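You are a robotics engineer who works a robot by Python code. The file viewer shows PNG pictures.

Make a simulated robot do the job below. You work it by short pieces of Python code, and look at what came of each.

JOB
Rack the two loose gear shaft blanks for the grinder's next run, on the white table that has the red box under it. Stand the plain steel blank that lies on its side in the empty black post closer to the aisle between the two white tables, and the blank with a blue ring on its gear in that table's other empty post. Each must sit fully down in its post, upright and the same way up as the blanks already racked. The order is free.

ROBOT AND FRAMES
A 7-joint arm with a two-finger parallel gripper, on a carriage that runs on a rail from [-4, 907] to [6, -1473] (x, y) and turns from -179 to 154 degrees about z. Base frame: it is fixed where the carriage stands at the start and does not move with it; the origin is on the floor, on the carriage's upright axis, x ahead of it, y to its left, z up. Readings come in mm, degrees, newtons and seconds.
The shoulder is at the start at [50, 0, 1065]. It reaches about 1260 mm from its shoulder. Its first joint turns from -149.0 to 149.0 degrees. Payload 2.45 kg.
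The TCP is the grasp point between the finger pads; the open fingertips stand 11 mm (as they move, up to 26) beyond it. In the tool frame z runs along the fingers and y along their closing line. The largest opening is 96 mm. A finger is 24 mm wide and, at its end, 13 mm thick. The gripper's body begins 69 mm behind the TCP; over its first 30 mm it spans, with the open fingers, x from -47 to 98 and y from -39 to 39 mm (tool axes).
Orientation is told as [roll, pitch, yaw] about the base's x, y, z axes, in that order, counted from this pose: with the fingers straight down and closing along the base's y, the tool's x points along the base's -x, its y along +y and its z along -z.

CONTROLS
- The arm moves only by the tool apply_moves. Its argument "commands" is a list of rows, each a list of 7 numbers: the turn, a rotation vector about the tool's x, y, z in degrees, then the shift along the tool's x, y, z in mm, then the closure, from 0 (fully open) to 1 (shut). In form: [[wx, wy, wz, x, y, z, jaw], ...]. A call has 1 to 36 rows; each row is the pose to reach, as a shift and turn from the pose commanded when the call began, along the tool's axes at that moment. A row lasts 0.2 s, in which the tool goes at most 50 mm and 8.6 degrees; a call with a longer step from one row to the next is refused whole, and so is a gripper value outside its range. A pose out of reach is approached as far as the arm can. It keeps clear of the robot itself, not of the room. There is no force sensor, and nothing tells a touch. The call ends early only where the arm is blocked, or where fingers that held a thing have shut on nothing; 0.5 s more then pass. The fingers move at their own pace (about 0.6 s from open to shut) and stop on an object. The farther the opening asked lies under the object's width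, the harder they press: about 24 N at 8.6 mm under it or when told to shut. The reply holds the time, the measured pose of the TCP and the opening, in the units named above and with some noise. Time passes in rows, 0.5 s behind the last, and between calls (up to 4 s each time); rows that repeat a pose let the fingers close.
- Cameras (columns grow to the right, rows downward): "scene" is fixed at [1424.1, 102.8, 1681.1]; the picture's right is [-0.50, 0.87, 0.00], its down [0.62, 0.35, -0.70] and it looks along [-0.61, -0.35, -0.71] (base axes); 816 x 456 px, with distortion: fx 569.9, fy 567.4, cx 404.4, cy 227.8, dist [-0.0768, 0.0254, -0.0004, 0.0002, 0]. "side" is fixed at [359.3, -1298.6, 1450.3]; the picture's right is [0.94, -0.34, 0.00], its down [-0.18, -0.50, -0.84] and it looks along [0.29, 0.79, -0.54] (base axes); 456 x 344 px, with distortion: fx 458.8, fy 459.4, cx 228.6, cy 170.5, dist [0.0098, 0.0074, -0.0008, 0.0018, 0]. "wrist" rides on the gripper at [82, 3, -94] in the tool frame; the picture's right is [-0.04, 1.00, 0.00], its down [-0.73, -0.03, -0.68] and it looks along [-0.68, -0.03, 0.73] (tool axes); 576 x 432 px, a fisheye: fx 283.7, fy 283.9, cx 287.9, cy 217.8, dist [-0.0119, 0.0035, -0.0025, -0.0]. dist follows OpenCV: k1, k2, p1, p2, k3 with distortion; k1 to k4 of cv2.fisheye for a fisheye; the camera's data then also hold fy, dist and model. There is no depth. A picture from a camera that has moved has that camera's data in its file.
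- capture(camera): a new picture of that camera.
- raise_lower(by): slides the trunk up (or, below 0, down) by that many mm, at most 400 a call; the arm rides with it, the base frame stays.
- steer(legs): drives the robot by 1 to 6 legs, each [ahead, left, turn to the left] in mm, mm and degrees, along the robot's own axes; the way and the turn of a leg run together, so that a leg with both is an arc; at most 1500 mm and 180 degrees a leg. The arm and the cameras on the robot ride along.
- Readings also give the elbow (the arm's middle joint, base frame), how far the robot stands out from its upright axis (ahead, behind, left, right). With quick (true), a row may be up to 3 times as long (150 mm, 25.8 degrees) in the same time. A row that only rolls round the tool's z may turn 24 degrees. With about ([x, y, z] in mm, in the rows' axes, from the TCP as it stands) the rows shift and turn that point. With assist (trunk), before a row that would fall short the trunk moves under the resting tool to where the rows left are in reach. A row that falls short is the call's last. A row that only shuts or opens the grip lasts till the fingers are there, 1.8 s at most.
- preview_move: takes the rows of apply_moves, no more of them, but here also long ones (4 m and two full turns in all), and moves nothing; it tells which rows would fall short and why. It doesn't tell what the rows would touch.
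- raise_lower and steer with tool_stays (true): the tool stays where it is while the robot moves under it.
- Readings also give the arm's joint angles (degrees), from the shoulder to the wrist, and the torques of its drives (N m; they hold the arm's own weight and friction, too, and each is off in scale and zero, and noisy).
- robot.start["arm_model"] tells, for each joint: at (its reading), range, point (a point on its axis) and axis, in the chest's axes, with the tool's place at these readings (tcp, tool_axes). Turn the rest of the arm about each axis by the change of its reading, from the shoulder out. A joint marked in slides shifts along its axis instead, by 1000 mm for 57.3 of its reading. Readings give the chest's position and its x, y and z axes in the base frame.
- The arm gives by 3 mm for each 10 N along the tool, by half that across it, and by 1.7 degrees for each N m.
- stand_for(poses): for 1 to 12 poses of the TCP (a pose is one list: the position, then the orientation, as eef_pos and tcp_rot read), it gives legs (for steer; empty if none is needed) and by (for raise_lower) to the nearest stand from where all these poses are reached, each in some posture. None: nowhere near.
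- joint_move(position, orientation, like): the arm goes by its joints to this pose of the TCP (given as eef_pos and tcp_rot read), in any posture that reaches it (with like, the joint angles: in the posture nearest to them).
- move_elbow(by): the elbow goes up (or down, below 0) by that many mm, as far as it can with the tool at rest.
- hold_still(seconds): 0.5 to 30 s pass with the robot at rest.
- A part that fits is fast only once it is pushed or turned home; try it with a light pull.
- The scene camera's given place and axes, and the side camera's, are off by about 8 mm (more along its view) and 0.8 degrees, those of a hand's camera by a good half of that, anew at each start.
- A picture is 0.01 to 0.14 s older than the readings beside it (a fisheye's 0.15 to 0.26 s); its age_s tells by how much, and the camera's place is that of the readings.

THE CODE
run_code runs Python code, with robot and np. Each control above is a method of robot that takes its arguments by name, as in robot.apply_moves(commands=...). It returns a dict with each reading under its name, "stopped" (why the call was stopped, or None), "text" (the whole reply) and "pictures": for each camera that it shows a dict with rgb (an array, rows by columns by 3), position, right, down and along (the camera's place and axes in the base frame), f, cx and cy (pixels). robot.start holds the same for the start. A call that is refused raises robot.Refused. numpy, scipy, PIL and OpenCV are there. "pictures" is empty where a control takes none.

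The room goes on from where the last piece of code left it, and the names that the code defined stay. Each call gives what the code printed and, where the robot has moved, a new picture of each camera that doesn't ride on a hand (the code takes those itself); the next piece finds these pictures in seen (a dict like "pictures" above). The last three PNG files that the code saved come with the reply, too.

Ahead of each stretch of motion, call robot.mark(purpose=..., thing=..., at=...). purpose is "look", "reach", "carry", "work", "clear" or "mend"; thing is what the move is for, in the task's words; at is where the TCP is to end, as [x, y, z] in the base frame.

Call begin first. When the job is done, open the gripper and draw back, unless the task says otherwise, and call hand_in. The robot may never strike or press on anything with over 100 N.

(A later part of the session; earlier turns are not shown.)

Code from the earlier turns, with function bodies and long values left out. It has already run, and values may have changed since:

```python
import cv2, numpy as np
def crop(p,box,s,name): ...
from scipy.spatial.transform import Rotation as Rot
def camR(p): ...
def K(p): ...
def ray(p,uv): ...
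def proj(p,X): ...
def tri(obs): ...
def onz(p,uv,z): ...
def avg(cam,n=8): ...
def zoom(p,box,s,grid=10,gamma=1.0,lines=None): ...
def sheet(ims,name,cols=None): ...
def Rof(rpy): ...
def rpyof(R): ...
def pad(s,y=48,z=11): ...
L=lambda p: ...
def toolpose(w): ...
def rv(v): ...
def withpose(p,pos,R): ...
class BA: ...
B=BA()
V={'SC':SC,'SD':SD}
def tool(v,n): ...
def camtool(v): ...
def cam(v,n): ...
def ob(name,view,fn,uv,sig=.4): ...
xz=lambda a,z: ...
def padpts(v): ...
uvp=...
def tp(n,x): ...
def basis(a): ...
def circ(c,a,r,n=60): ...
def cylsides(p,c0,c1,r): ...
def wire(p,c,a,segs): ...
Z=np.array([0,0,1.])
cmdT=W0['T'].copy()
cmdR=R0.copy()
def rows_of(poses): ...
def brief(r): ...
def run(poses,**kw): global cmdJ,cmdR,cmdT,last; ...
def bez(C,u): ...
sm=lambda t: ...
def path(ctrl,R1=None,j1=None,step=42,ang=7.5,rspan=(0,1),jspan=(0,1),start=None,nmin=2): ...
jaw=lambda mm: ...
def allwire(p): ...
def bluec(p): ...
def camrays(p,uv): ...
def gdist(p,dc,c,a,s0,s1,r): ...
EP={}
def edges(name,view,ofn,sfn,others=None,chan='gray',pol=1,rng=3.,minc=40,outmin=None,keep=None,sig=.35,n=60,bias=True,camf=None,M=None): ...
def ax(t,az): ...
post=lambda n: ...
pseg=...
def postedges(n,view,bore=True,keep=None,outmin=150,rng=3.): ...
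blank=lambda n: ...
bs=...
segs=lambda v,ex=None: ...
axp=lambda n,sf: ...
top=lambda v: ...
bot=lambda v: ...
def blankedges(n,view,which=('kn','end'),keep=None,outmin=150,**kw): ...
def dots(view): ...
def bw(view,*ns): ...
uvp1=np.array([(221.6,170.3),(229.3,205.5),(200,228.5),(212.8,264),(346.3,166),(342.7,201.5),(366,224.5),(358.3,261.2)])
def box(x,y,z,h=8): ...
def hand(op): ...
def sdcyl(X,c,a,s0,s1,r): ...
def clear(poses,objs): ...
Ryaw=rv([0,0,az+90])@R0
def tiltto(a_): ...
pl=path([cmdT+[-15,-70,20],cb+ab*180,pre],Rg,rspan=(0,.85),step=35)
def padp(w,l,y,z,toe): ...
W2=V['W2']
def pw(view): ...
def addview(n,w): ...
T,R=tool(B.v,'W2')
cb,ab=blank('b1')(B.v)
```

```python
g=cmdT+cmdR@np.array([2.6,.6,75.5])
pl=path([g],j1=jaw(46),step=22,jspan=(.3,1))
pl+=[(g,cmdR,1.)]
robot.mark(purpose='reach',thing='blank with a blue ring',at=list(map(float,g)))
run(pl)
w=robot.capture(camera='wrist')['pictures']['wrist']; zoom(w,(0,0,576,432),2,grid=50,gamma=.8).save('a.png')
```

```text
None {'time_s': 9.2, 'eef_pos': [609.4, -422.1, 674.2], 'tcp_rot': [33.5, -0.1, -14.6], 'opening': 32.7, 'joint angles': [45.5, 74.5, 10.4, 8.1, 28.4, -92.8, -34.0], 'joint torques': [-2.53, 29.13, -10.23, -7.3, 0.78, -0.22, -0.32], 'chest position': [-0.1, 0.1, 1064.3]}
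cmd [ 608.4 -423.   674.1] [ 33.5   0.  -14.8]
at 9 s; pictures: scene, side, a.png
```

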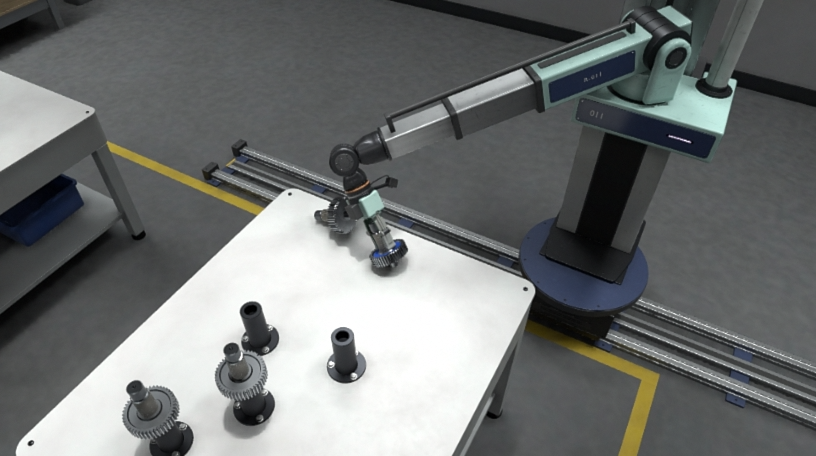

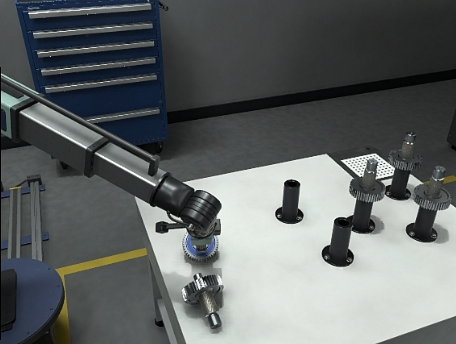

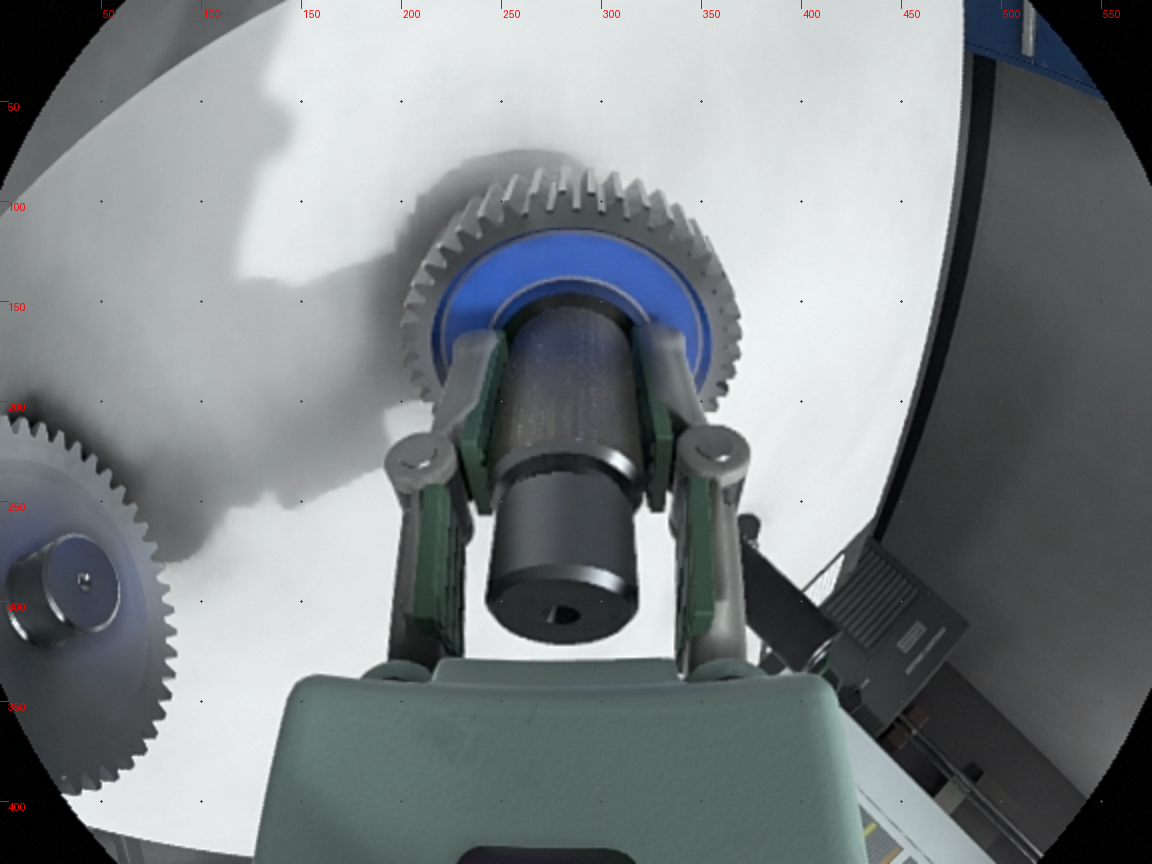

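```python
addview('W3',avg('wrist')); W3=V['W3']
Bp=B.v['Bp']
robot.mark(purpose='carry',thing='blank with a blue ring',at=[float(Bp[0]),float(Bp[1]),770.])
mid=np.array([660,-395,750.])
run(path([cmdT+[0,0,45],mid],Ryaw,step=22,ang=7,rspan=(.12,1)))
w=robot.capture(camera='wrist')['pictures']['wrist']
sheet([zoom(W3,(180,70,390,340),4,grid=20,gamma=.7),zoom(w,(180,70,390,340),4,grid=20,gamma=.7)],'a.png')
```

```text
None {'time_s': 12.0, 'eef_pos': [660.3, -397.1, 750.1], 'tcp_rot': [0.2, -0.1, -14.6], 'opening': 32.7, 'joint angles': [33.1, 82.3, 9.0, 6.7, 0.2, -82.2, -18.4], 'joint torques': [-1.18, 40.8, -7.57, -5.67, 0.1, 0.17, -0.38], 'chest position': [1.4, -1.6, 1065.8]}
cmd [ 660. -395.  750.] [  0.    0.  -14.8]
at 12 s; pictures: scene, side, a.png
```

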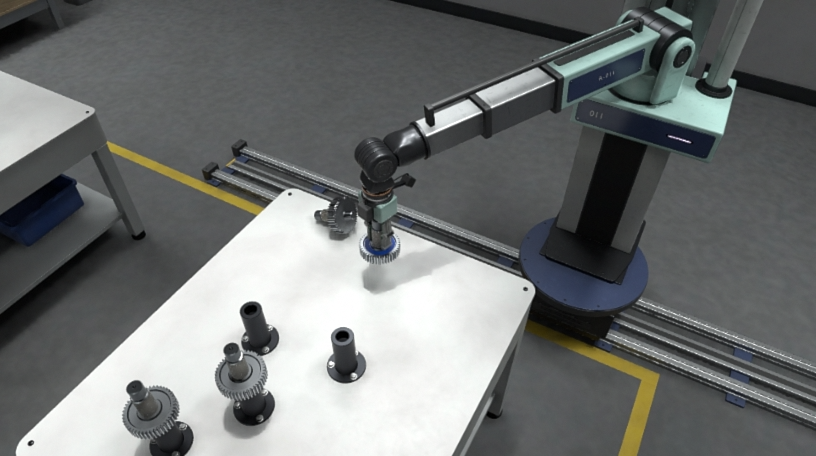

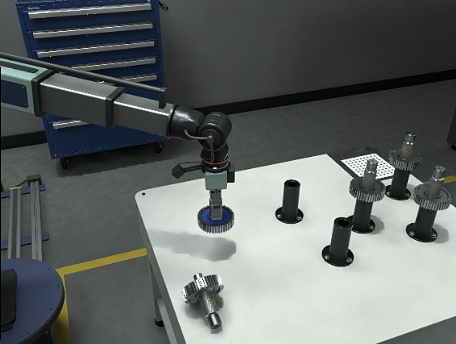

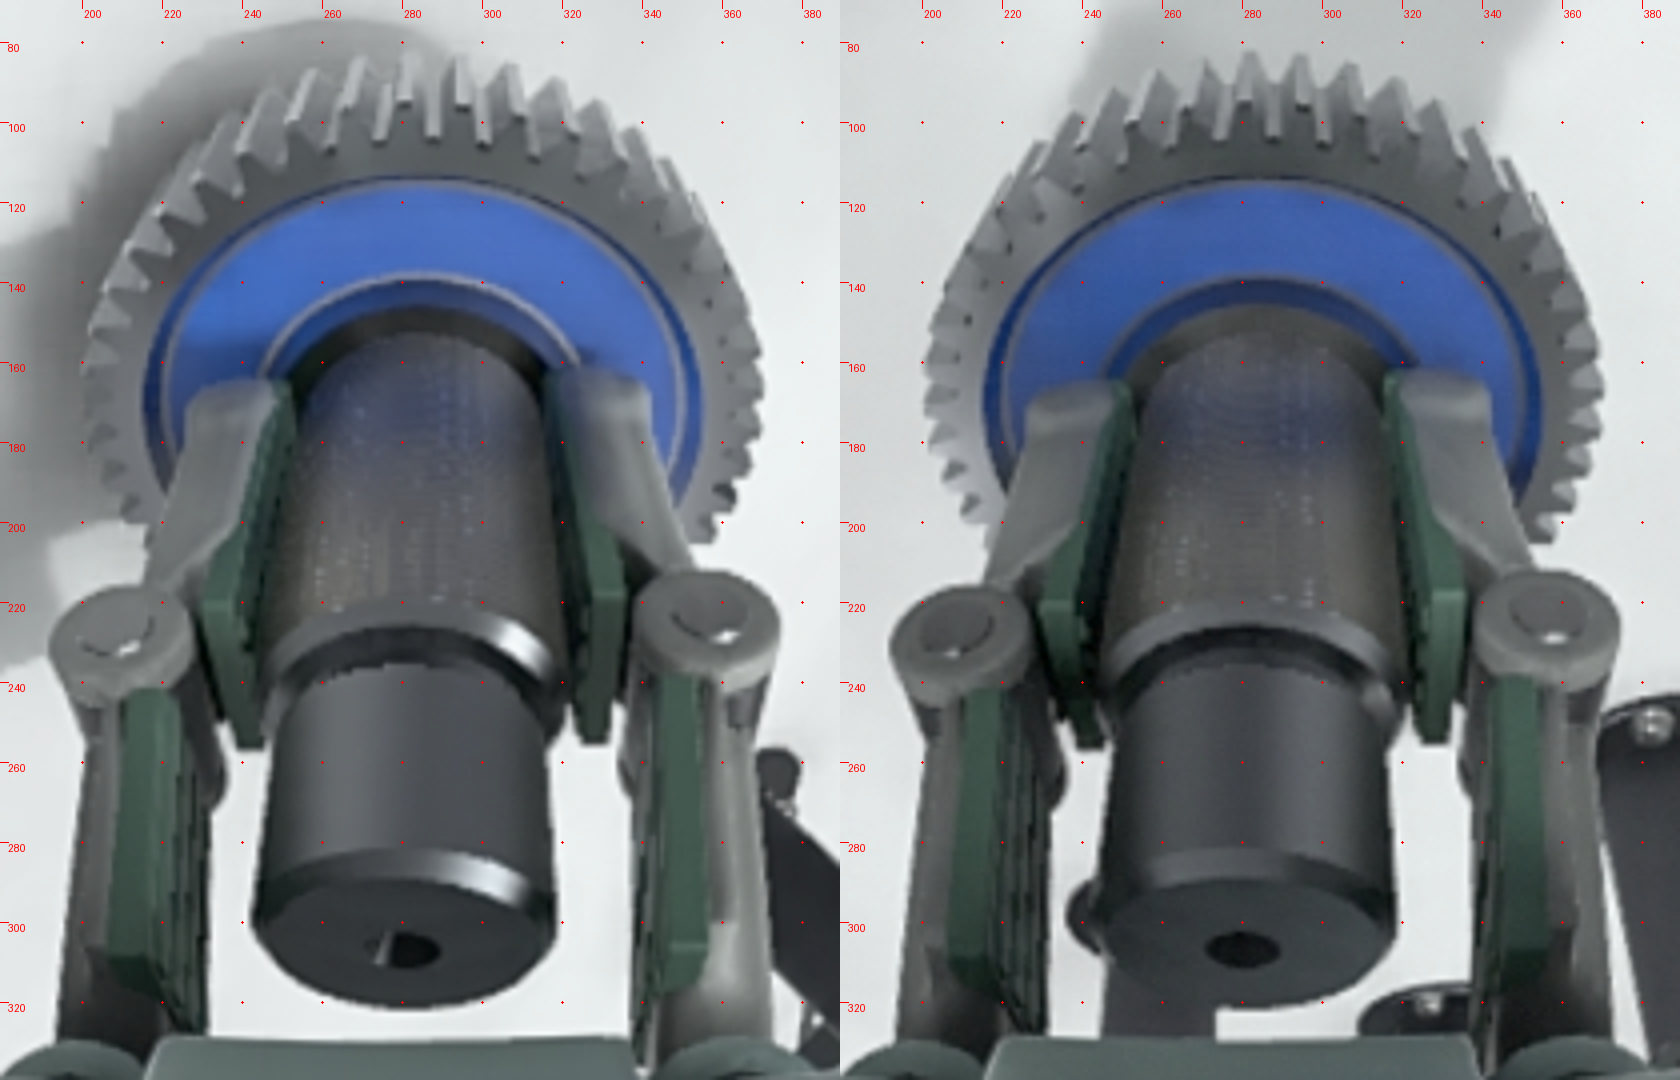

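```python
addview('W4',avg('wrist')); W4=V['W4']; print(W4['T'],rpyof(W4['R']))
B.add('h1',[0.5,0,33,0,0])
def inhand(h,view):
    def f(v):
        T,R=tool(v,view); return T+R@v[h][:3], R@(rv([v[h][3],v[h][4],0])@np.array([0,0,-1.]))
    return f
def axo(of,sf):
    def f(v): c,a_=of(v); return c+a_*sf(v)
    return f
bs['end']=lambda v:(v['bd'][3],v['bd'][5]-1.6,v['bd'][4])
of=inhand('h1','W4')
ob('h1top','W4',axo(of,top),(280.1,306.6),.3)
B.solve(free=['h1'],only=['h1top@W4']) if False else None
for it in range(2):
    print(edges('h1ring','W4',of,bs['ring'],lambda v:[bs['kn'](v)],chan='blue',minc=15,bias=False,keep=lambda u,v:v<185,rng=4),
      edges('h1end','W4',of,bs['end'],lambda v:segs(v,'end'),outmin=150,minc=50,keep=lambda u,v:258<v<303,rng=4),
      postedges('Bp','W4',False,keep=lambda u,v:u>372 and v<326))
    print(B.solve())
B.show(['h1','cW','Bp','ztop','dW4','bd']); B.rms('W4')
zoom(W4,(180,70,450,340),5,grid=50,gamma=.8,lines=wire(cam(B.v,'W4'),*of(B.v),segs(B.v))+pw('W4')+dots('W4')).save('a.png')
h=B.v['h1']; ah=rv([h[3],h[4],0])@np.array([0,0,-1.]); print('stub in tool',h[:3]+ah*bot(B.v))
```

```text
[ 661.48432024 -395.92347661  749.04757955] [  0.1842275   -0.03943852 -14.6908587 ]
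24 28 (27, 46, 0)
101.776302079395
17 27 (25, 46, 0)
127.93665454638462
h1 [-1.    0.11 29.46 -0.52 -1.45] +- [0.73 0.11 0.92 0.08 0.42]
cW [ 2.59 -1.11 -7.58  0.05 -0.18 -0.04] +- [0.2  0.42 0.97 0.08 0.07 0.06]
Bp [ 917.41 -328.05] +- [0.91 0.51]
ztop [715.2] +- [0.87]
dW4 [-0.25  0.25 -0.35 -0.    0.06  0.04] +- [0.47 0.42 0.48 0.07 0.08 0.07]
bd [47.34 22.53 16.47 50.51 13.68 78.91 10.44 25.77 38.86  0.21] +- [0.21 0.9  0.12 0.58 0.08 0.46 0.36 0.94 0.16 0.3 ]
{'h1top@W4': 0.4, 'h1ring@W4': 2.3, 'h1end@W4': 1.2, 'Bpbody@W4': 0.26, 'Bpfl@W4': 0.43}
stub in tool [-2.22528025  0.54645817 77.74351851]
at 12 s; pictures: a.png
```

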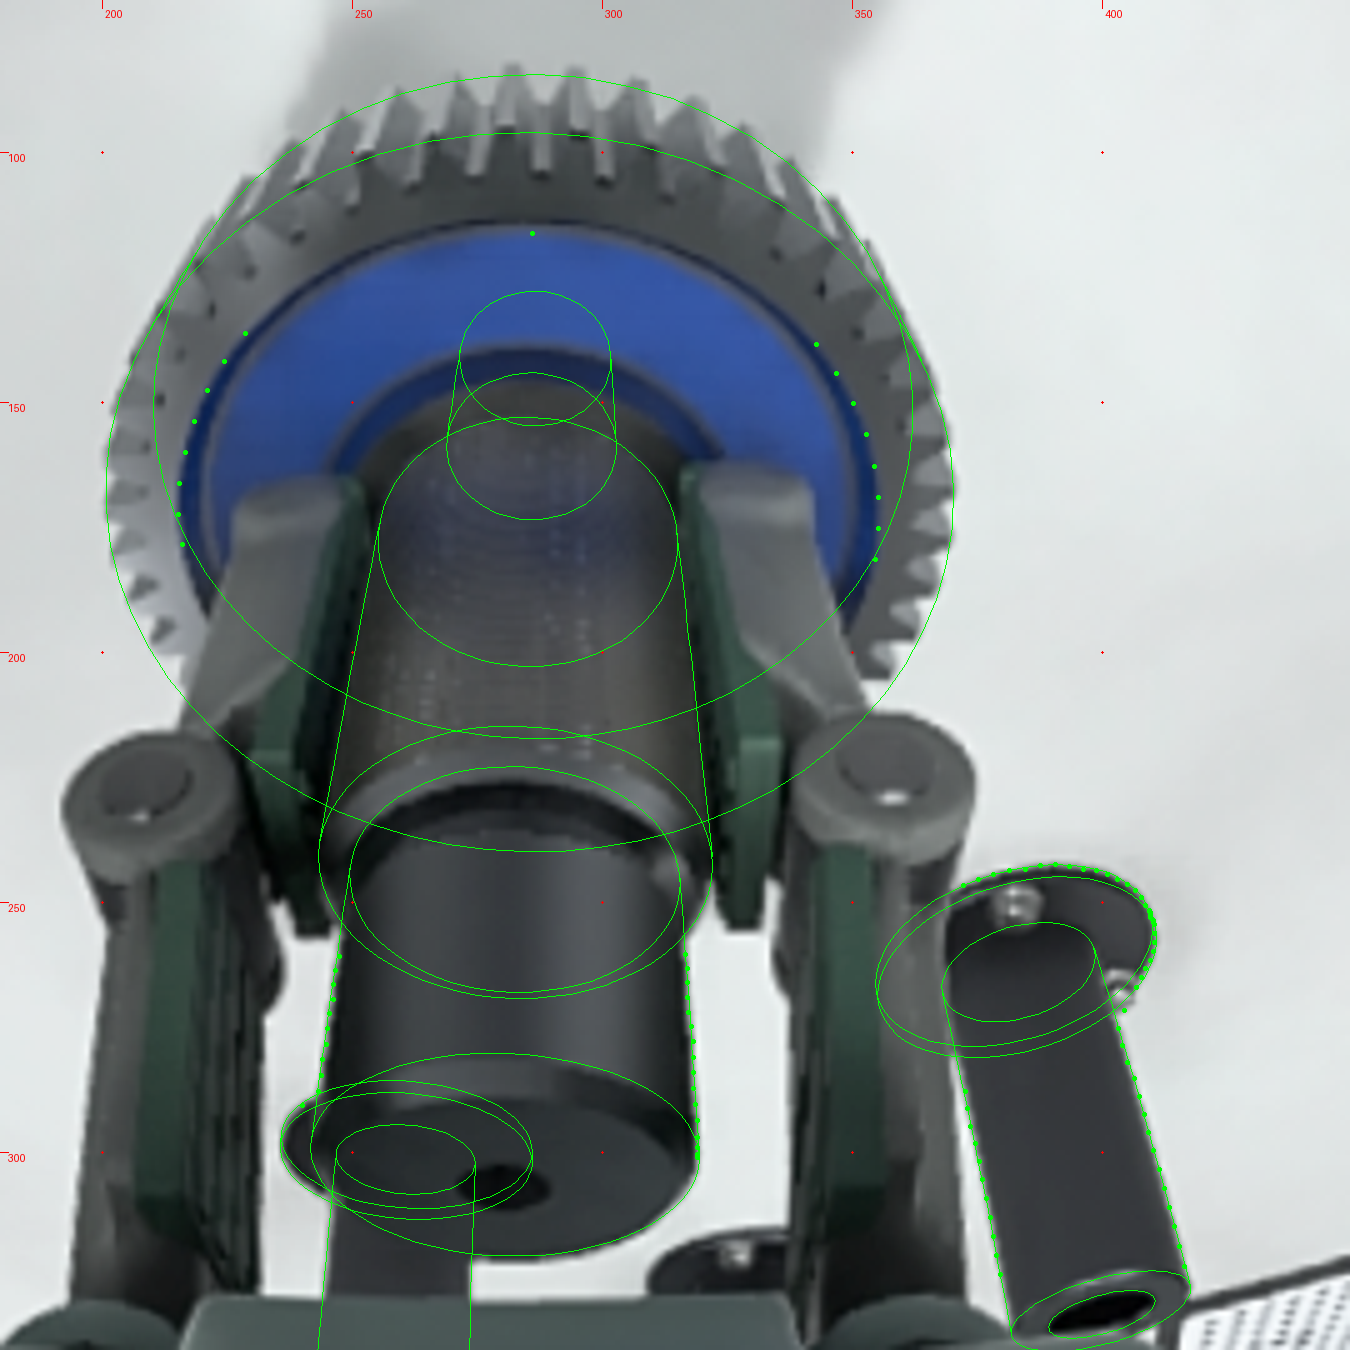

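```python
def ptsoncirc(name,view,ofn,sfn,uv,sig=.5):
    uv=np.array(uv,float); p=cam(B.v,view); c,a_=ofn(B.v); G=lambda u:gdist(p,camrays(p,u),c,a_,*sfn(B.v))
    s_=np.hypot(G(uv+[.1,0])-G(uv-[.1,0]),G(uv+[0,.1])-G(uv-[0,.1]))/.2; dc=camrays(p,uv); EP[name+'@'+view]=uv
    B.res[name+'@'+view]=lambda v:gdist(cam(v,view),dc,*ofn(v),*sfn(v))/s_/sig
B.add('tipr',48,.5)
tips=lambda v:(-v['bd'][1],-v['bd'][1],v['tipr'][0])
ptsoncirc('tips','W4',of,tips,[(282.3,82.3),(294.6,83.2),(307,85.5),(270.3,84.3),(258.5,87),(318.5,89),(329,94.3)])
ptsoncirc('tips','W2',blank('b1'),tips,[(293.5,54),(302,55.3),(310,57.5),(276,54.5),(317.5,61.3),(324,66.3)])
del B.res['h1ring@W4']; B.v['h1']=np.array([0.3,.1,31.5,-.5,-.5])
B.res['link']=lambda v:np.r_[[(tool(v,'W3')[1].T@(axo(inhand('h1','W3'),f)(v)-axo(blank('b1'),f)(v)))/np.array([.4,1.5,.4]) for f in(top,bot)]]
ob('p1bot','W3',axp('p1',bot),(42.2,289.7),.7)
for it in range(2):
    print(edges('h1ring','W4',of,bs['ring'],lambda v:[bs['kn'](v)],minc=8,bias=False,keep=lambda u,v:v<185,rng=2.5),
      edges('b1ring','W2',blank('b1'),bs['ring'],lambda v:[bs['kn'](v)],minc=8,bias=False,rng=2),
      edges('h1end','W4',of,bs['end'],lambda v:segs(v,'end'),outmin=150,minc=50,keep=lambda u,v:258<v<287 or (u>290 and 258<v<314),rng=3),
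      edges('h1end','W3',inhand('h1','W3'),bs['end'],lambda v:segs(v,'end'),outmin=150,minc=50,keep=lambda u,v:258<v<300,rng=3,sig=.7),
      blankedges('b1','W2',('end',),keep=lambda u,v:160<v<178),
      postedges('Bp','W4',True,keep=lambda u,v:u>372 and v<337))
    print(B.solve())
B.show(['h1','cW','Bp','A','ztop','dW3','dW4','bd','tipr','pd']); B.rms('W4');B.rms('W3');B.rms('W2');B.rms('link')
zoom(W4,(180,70,450,340),5,grid=50,gamma=.8,lines=wire(cam(B.v,'W4'),*of(B.v),segs(B.v))+pw('W4')+dots('W4')).save('a.png')
h=B.v['h1']; ah=rv([h[3],h[4],0])@np.array([0,0,-1.]); print('stub in tool',h[:3]+ah*bot(B.v))
```

```text
17 48 29 33 [17] (35, 46, 25)
136.05890718735935
23 48 33 30 [17] (35, 46, 25)
138.6162834858486
h1 [-0.7   0.06 29.82 -0.52 -0.44] +- [0.68 0.11 0.87 0.08 0.25]
cW [ 2.59 -1.07 -7.67  0.06 -0.18 -0.04] +- [0.19 0.41 0.94 0.08 0.07 0.06]
Bp [ 917.27 -328.02] +- [0.87 0.48]
A [ 957.86 -532.11] +- [0.99 0.64]
ztop [715.29] +- [0.79]
dW3 [ 0.26 -0.02 -0.43  0.01  0.02  0.  ] +- [0.35 0.41 0.42 0.08 0.08 0.08]
dW4 [-0.34  0.25 -0.12  0.01  0.04  0.04] +- [0.47 0.41 0.42 0.07 0.07 0.07]
bd [47.36 22.77 16.5  50.33 13.8  78.73 10.5  25.81 38.74  0.31] +- [0.2  0.78 0.12 0.54 0.07 0.41 0.36 0.91 0.13 0.31]
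tipr [47.71] +- [0.27]
pd [23.27 13.7  42.18  4.53] +- [0.14 0.17 0.16 0.38]
{'h1top@W4': 0.65, 'tips@W4': 0.5, 'h1ring@W4': 0.48, 'h1end@W4': 0.45, 'Bpbody@W4': 1.25, 'Bpfl@W4': 0.45, 'Bpbore@W4': 0.97}
{'p1bot@W3': 0.23, 'h1end@W3': 0.21}
{'b1top@W2': 0.25, 'p1bot@W2': 0.52, 'Abody@W2': 0.54, 'Afl@W2': 0.29, 'Bpbody@W2': 0.48, 'Bpfl@W2': 0.39, 'p1end@W2': 0.19, 'tips@W2': 0.59, 'b1ring@W2': 0.26, 'b1end@W2': 0.31}
{'link': 0.52}
stub in tool [-1.0750453   0.50685503 78.39217959]
at 12 s; pictures: a.png
```

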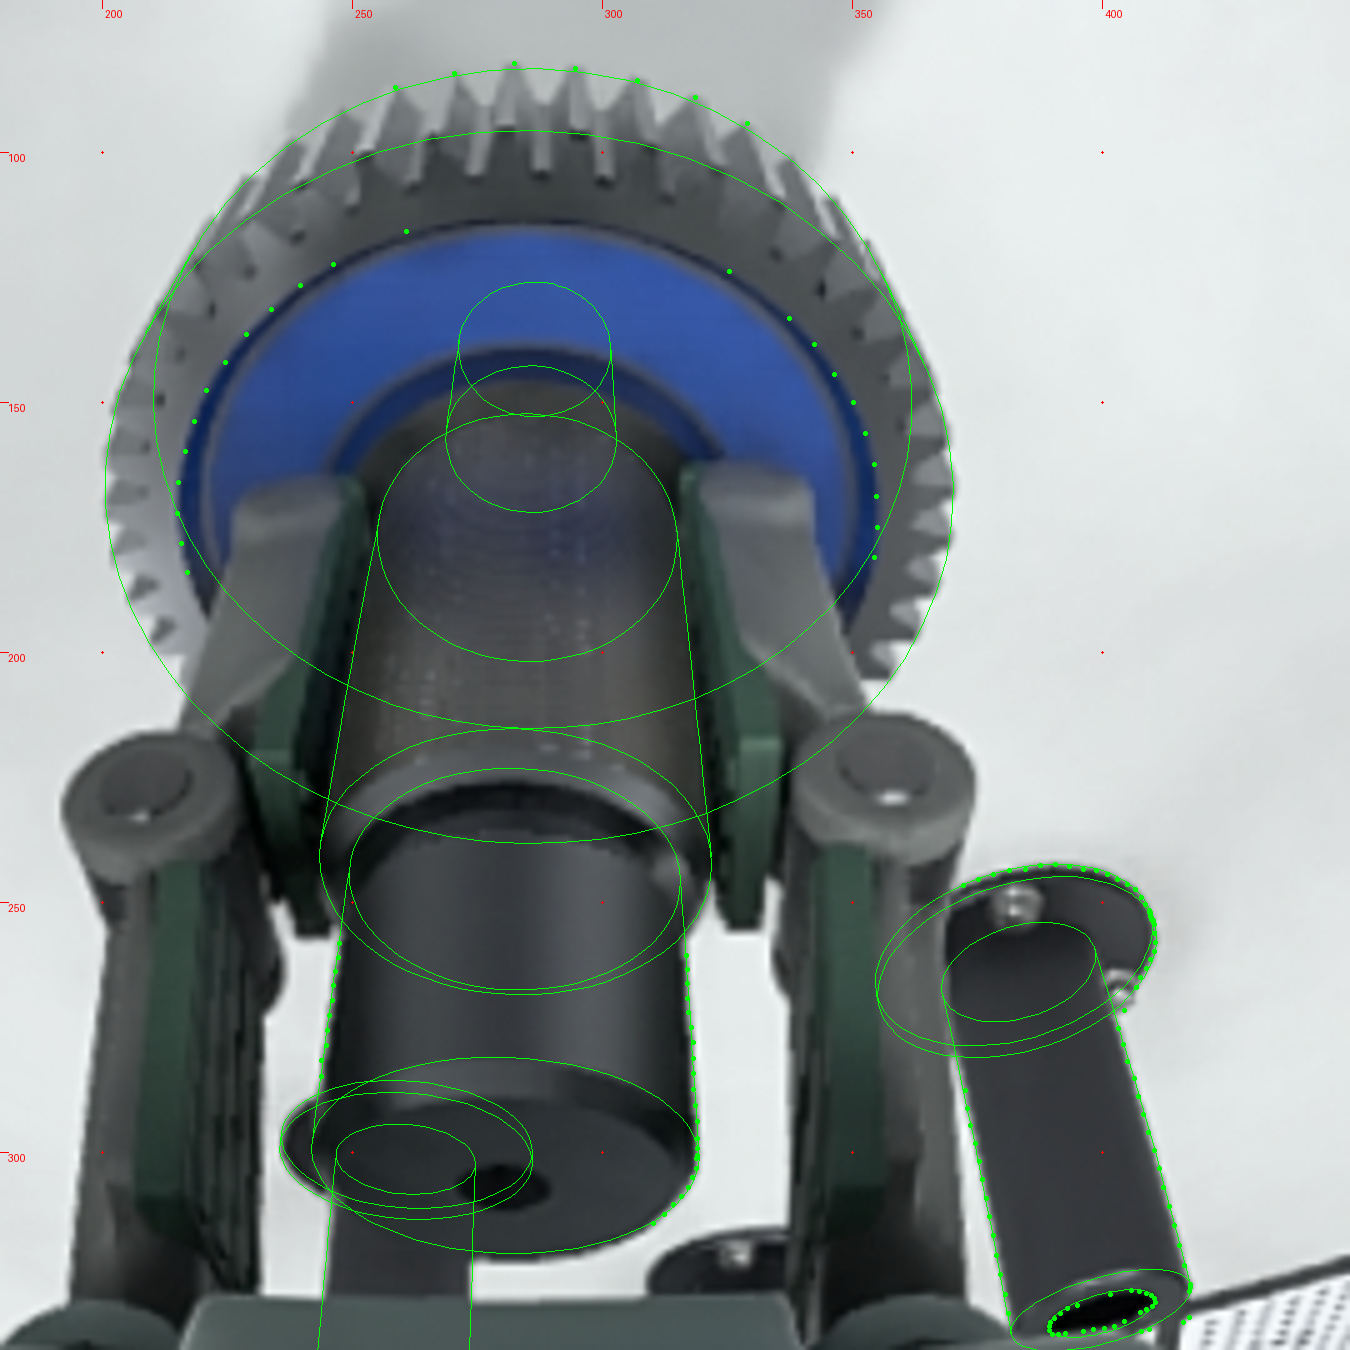

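```python
postedges('Bp','W4',False,keep=lambda u,v:u>372 and v<324)
st=h[:3]+ah*bot(B.v)
hov=np.r_[B.v['Bp'],B.v['ztop']+13]-Ryaw@st-np.array([1,-1,-.5])
robot.mark(purpose='carry',thing='blank with a blue ring',at=[float(hov[0]),float(hov[1]),768.])
run(path([cmdT+[50,12,70],hov+[-60,-15,50],hov+[0,0,45],hov],step=36))
```

```text
None {'time_s': 15.5, 'eef_pos': [914.4, -326.9, 806.7], 'tcp_rot': [0.2, -0.1, -14.6], 'opening': 32.7, 'joint angles': [20.8, 87.5, 14.3, 12.2, 0.2, -87.4, -6.1], 'joint torques': [-0.99, 51.92, -1.6, -0.47, 0.16, 0.23, -0.43], 'chest position': [1.8, -1.4, 1065.8]}
cmd [ 915.1 -327.2  807.2] [  0.    0.  -14.8]
at 16 s; pictures: scene, side
```

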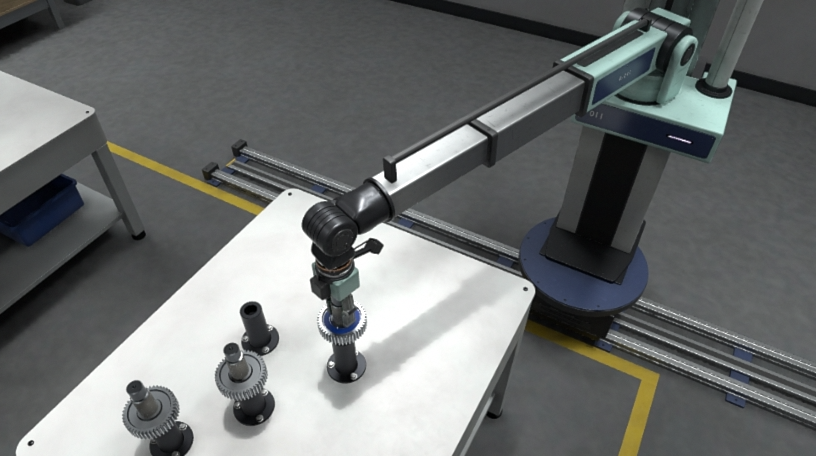

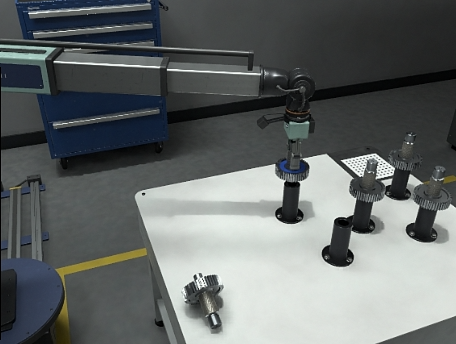

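```python
addview('W5',avg('wrist')); W5=V['W5']; print(W5['T'],rpyof(W5['R']))
addview('SC5',avg('scene')); addview('SD5',avg('side'))
of5=inhand('h1','W5')
def ow(view,of): return wire(cam(B.v,view),*of(B.v),segs(B.v))
def pw(view): return sum([wire(cam(B.v,view),*post(n)(B.v),[pseg['body'](B.v),pseg['fl'](B.v),(-.1,0,B.v['pd'][1])]) for n in('A','Bp')],[])
zoom(W5,(160,20,420,340),4,grid=50,gamma=.8,lines=ow('W5',of5)+pw('W5')).save('a.png')
sheet([zoom(V['SC5'],(300,270,380,390),8,gamma=.7,lines=ow('SC5',of5)+pw('SC5')),zoom(V['SD5'],(260,125,330,230),9,gamma=.7,lines=ow('SD5',of5)+pw('SD5')),zoom(V['SD5'],(260,125,330,230),9,gamma=.6)],'b.png')
```

```text
[ 913.62166982 -327.43992589  807.0426623 ] [  0.25648762  -0.10776767 -14.69270465]
at 16 s; pictures: a.png, b.png
```

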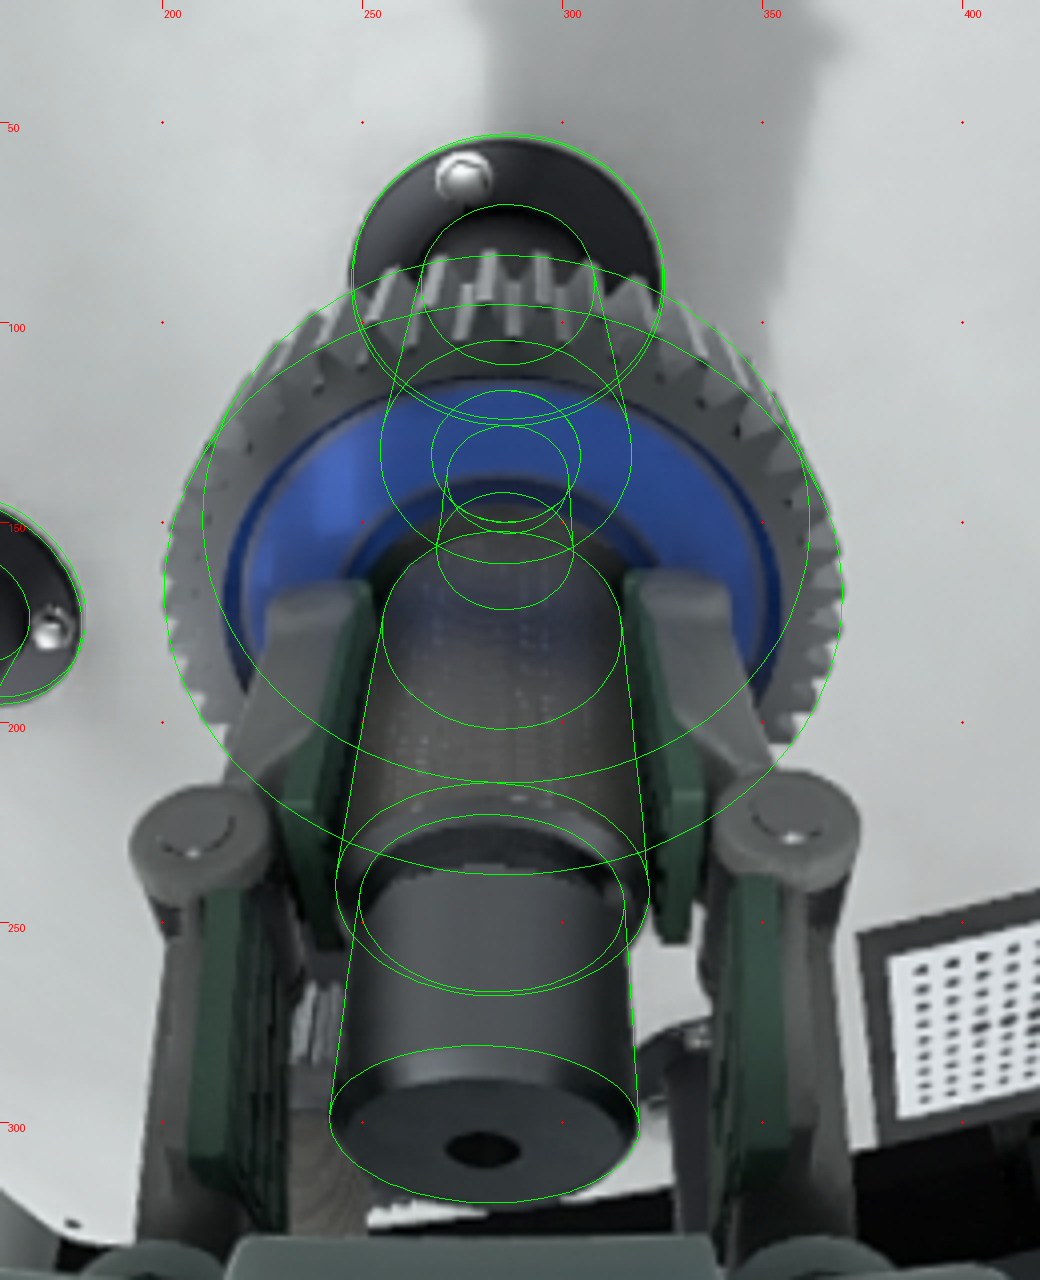

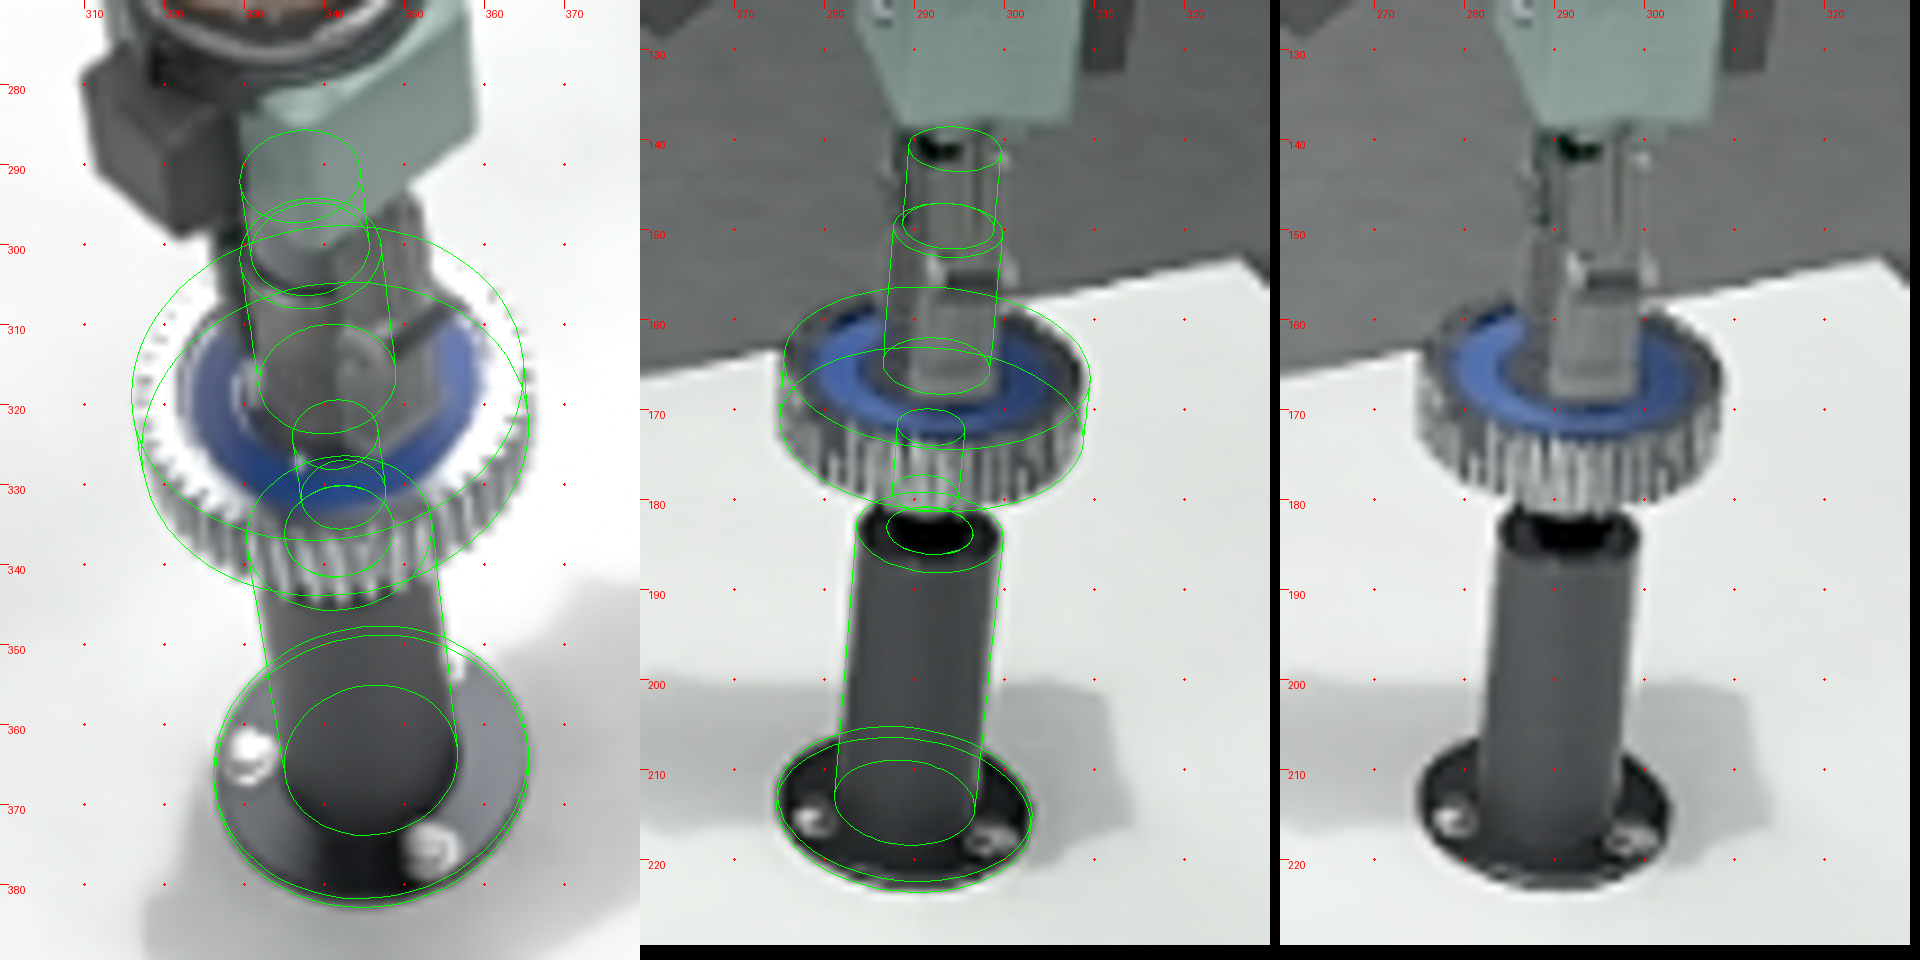

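```python
for it in range(2):
    print(postedges('Bp','W5',False,keep=lambda u,v:v<88,outmin=120),postedges('A','W5',True),
      edges('h1gear','SD5',of5,bs['gear'],outmin=180,minc=40,keep=lambda u,v:v>164,sig=.5,rng=2),
      edges('h1gear','SC5',of5,bs['gear'],outmin=180,minc=40,keep=lambda u,v:v>326,sig=.6,rng=2),
      edges('h1ring','SC5',of5,bs['ring'],minc=30,keep=lambda u,v:v>312,sig=.4,rng=2,bias=False))
    print(B.solve())
B.show(['h1','cW','Bp','A','ztop','dW5','bd','pd']); B.rms('5')
sb=axo(of5,bot)(B.v); print('stub',sb,'offset to post',np.r_[B.v['Bp'],B.v['ztop']]-sb,of5(B.v))
zoom(W5,(0,0,576,432),3,grid=50,gamma=.8,lines=pw('W5')+dots('W5')).save('a.png')
```

```text
(0, 37, 0) (59, 55, 25) 49 22 27
155.93213827701106
(0, 35, 0) (59, 54, 30) 49 22 27
158.40993956795893
h1 [-0.16  0.1  29.27 -0.55 -0.32] +- [0.62 0.11 0.81 0.08 0.24]
cW [ 2.6  -0.99 -7.88  0.09 -0.18 -0.01] +- [0.18 0.4  0.89 0.07 0.06 0.06]
Bp [ 917.34 -328.25] +- [0.73 0.39]
A [ 957.9  -532.52] +- [0.82 0.53]
ztop [715.24] +- [0.75]
dW5 [-0.27  0.38 -0.29  0.14  0.06 -0.  ] +- [0.39 0.39 0.38 0.07 0.07 0.06]
bd [47.43 22.87 16.5  50.09 13.77 78.5  10.48 26.21 38.56  0.51] +- [0.18 0.7  0.11 0.54 0.06 0.4  0.35 0.81 0.1  0.36]
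pd [23.27 13.69 42.22  4.43] +- [0.12 0.14 0.14 0.36]
{'Bpfl@W5': 0.25, 'Abody@W5': 0.27, 'Afl@W5': 0.17, 'Abore@W5': 0.59, 'h1gear@SD5': 0.18, 'h1gear@SC5': 0.35, 'h1ring@SC5': 1.31}
stub [ 914.06413079 -326.1272081   728.41715838] offset to post [  3.27359199  -2.12769616 -13.17563805] (array([ 913.59119519, -326.82300027,  777.49010818]), array([-0.00963598, -0.01417665,  0.99985307]))
at 16 s; pictures: a.png
```

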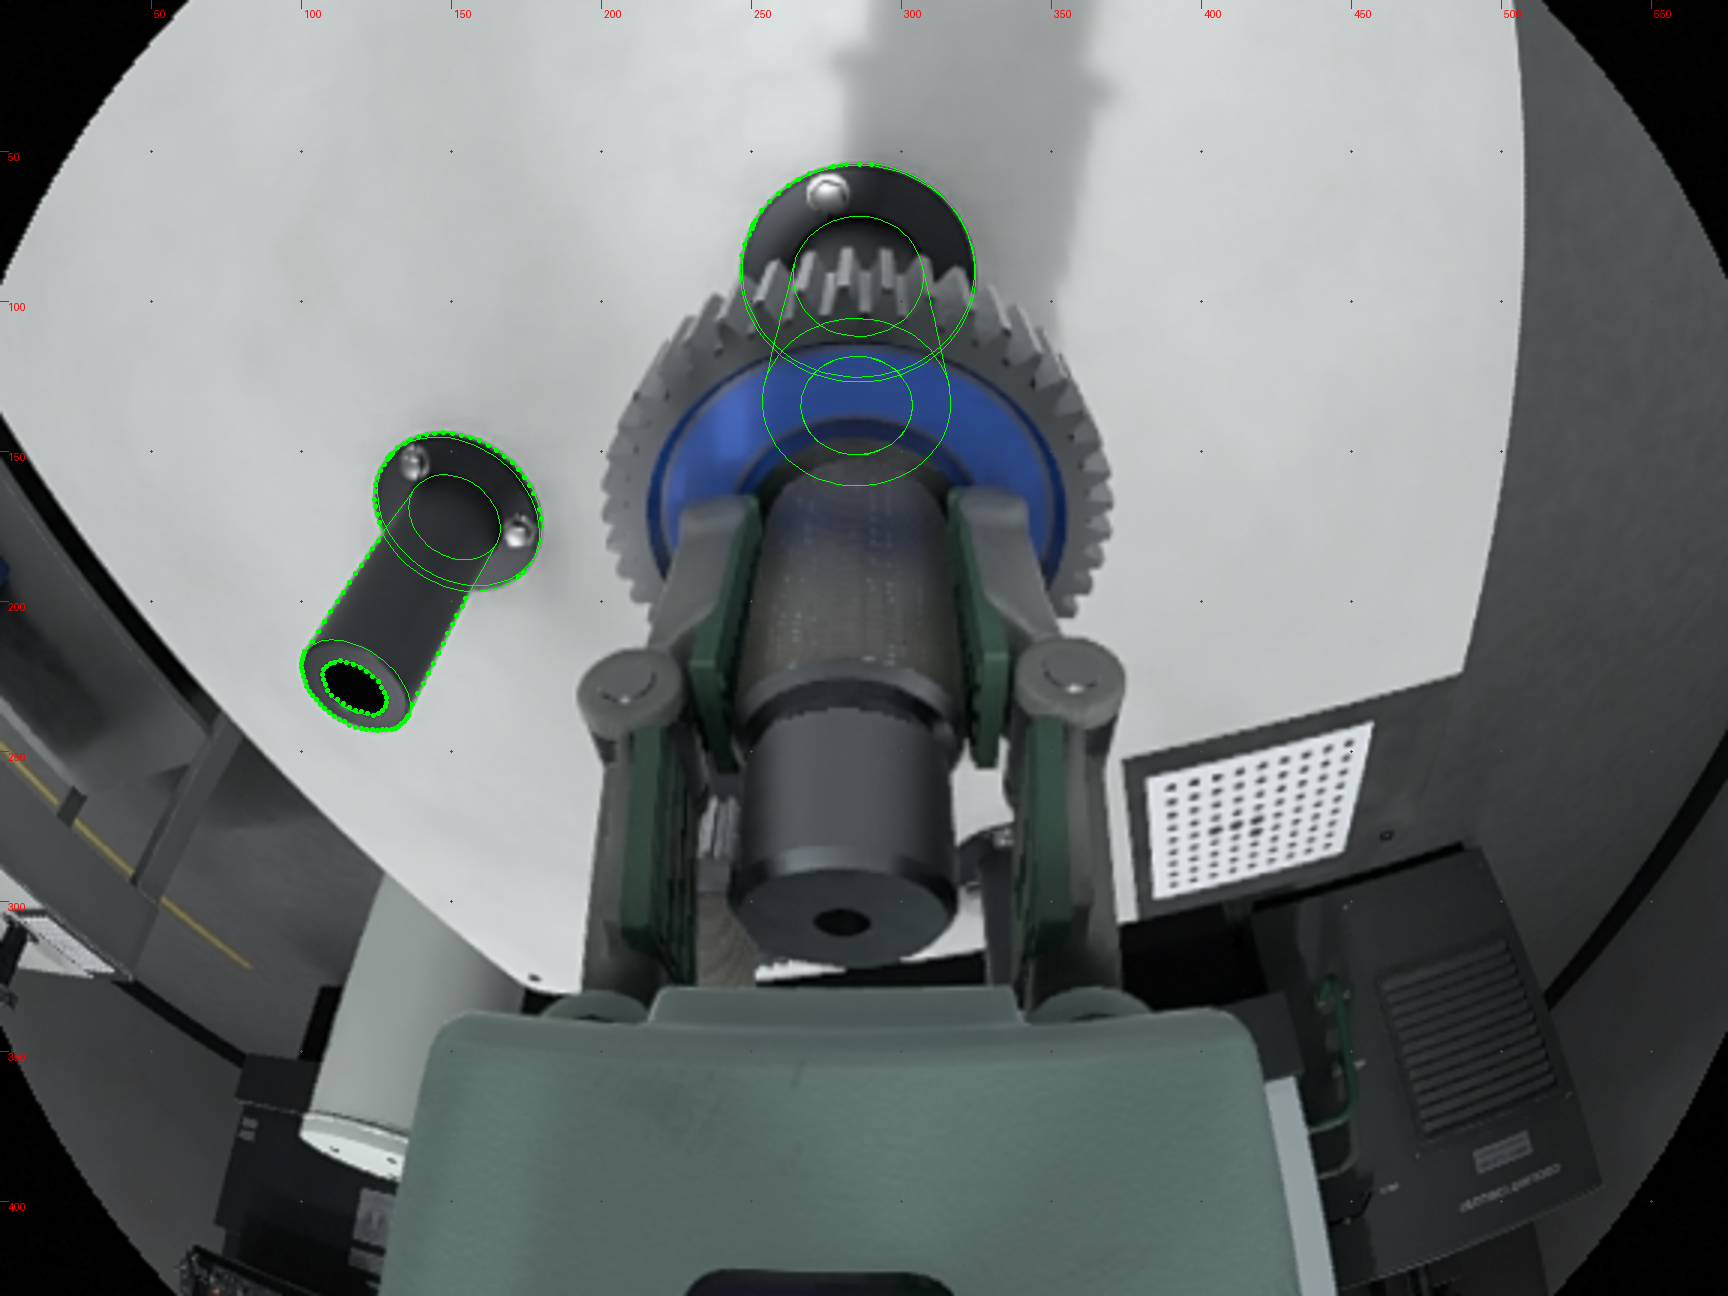

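```python
a5=of5(B.v)[1]; dR=Rot.from_rotvec(.7*np.cross(a5,Z)).as_matrix()
T5=tool(B.v,'W5')[0]; Rn=dR@cmdR
sh=np.r_[B.v['Bp']-sb[:2],0]+(sb-T5)-dR@(sb-T5); base=cmdT+sh
run([(base+[0,0,-dz],Rn,1.) for dz in(3,7,11,14,17,20,22)])
w=robot.capture(camera='wrist')['pictures']['wrist']; print(toolpose(w)[0])
d=robot.capture(camera='side')['pictures']['side']
sheet([zoom(W5,(180,40,390,340),3,grid=20,gamma=.7),zoom(w,(180,40,390,340),3,grid=20,gamma=.7),zoom(d,(260,125,330,230),9,gamma=.6)],'a.png')
```

```text
None {'time_s': 17.3, 'eef_pos': [918.4, -329.8, 784.2], 'tcp_rot': [-0.5, 0.0, -14.8], 'opening': 32.7, 'joint angles': [20.6, 86.2, 14.5, 12.4, -0.5, -86.1, -5.9], 'joint torques': [-1.58, 51.22, -3.1, -1.84, 0.06, 0.26, -0.36], 'chest position': [1.8, -1.5, 1065.8]}
cmd [ 918.9 -328.6  785.2] [ -0.6   0.2 -14.8]
[ 918.96037882 -329.4824758   785.2204121 ]
at 17 s; pictures: scene, side, a.png
```

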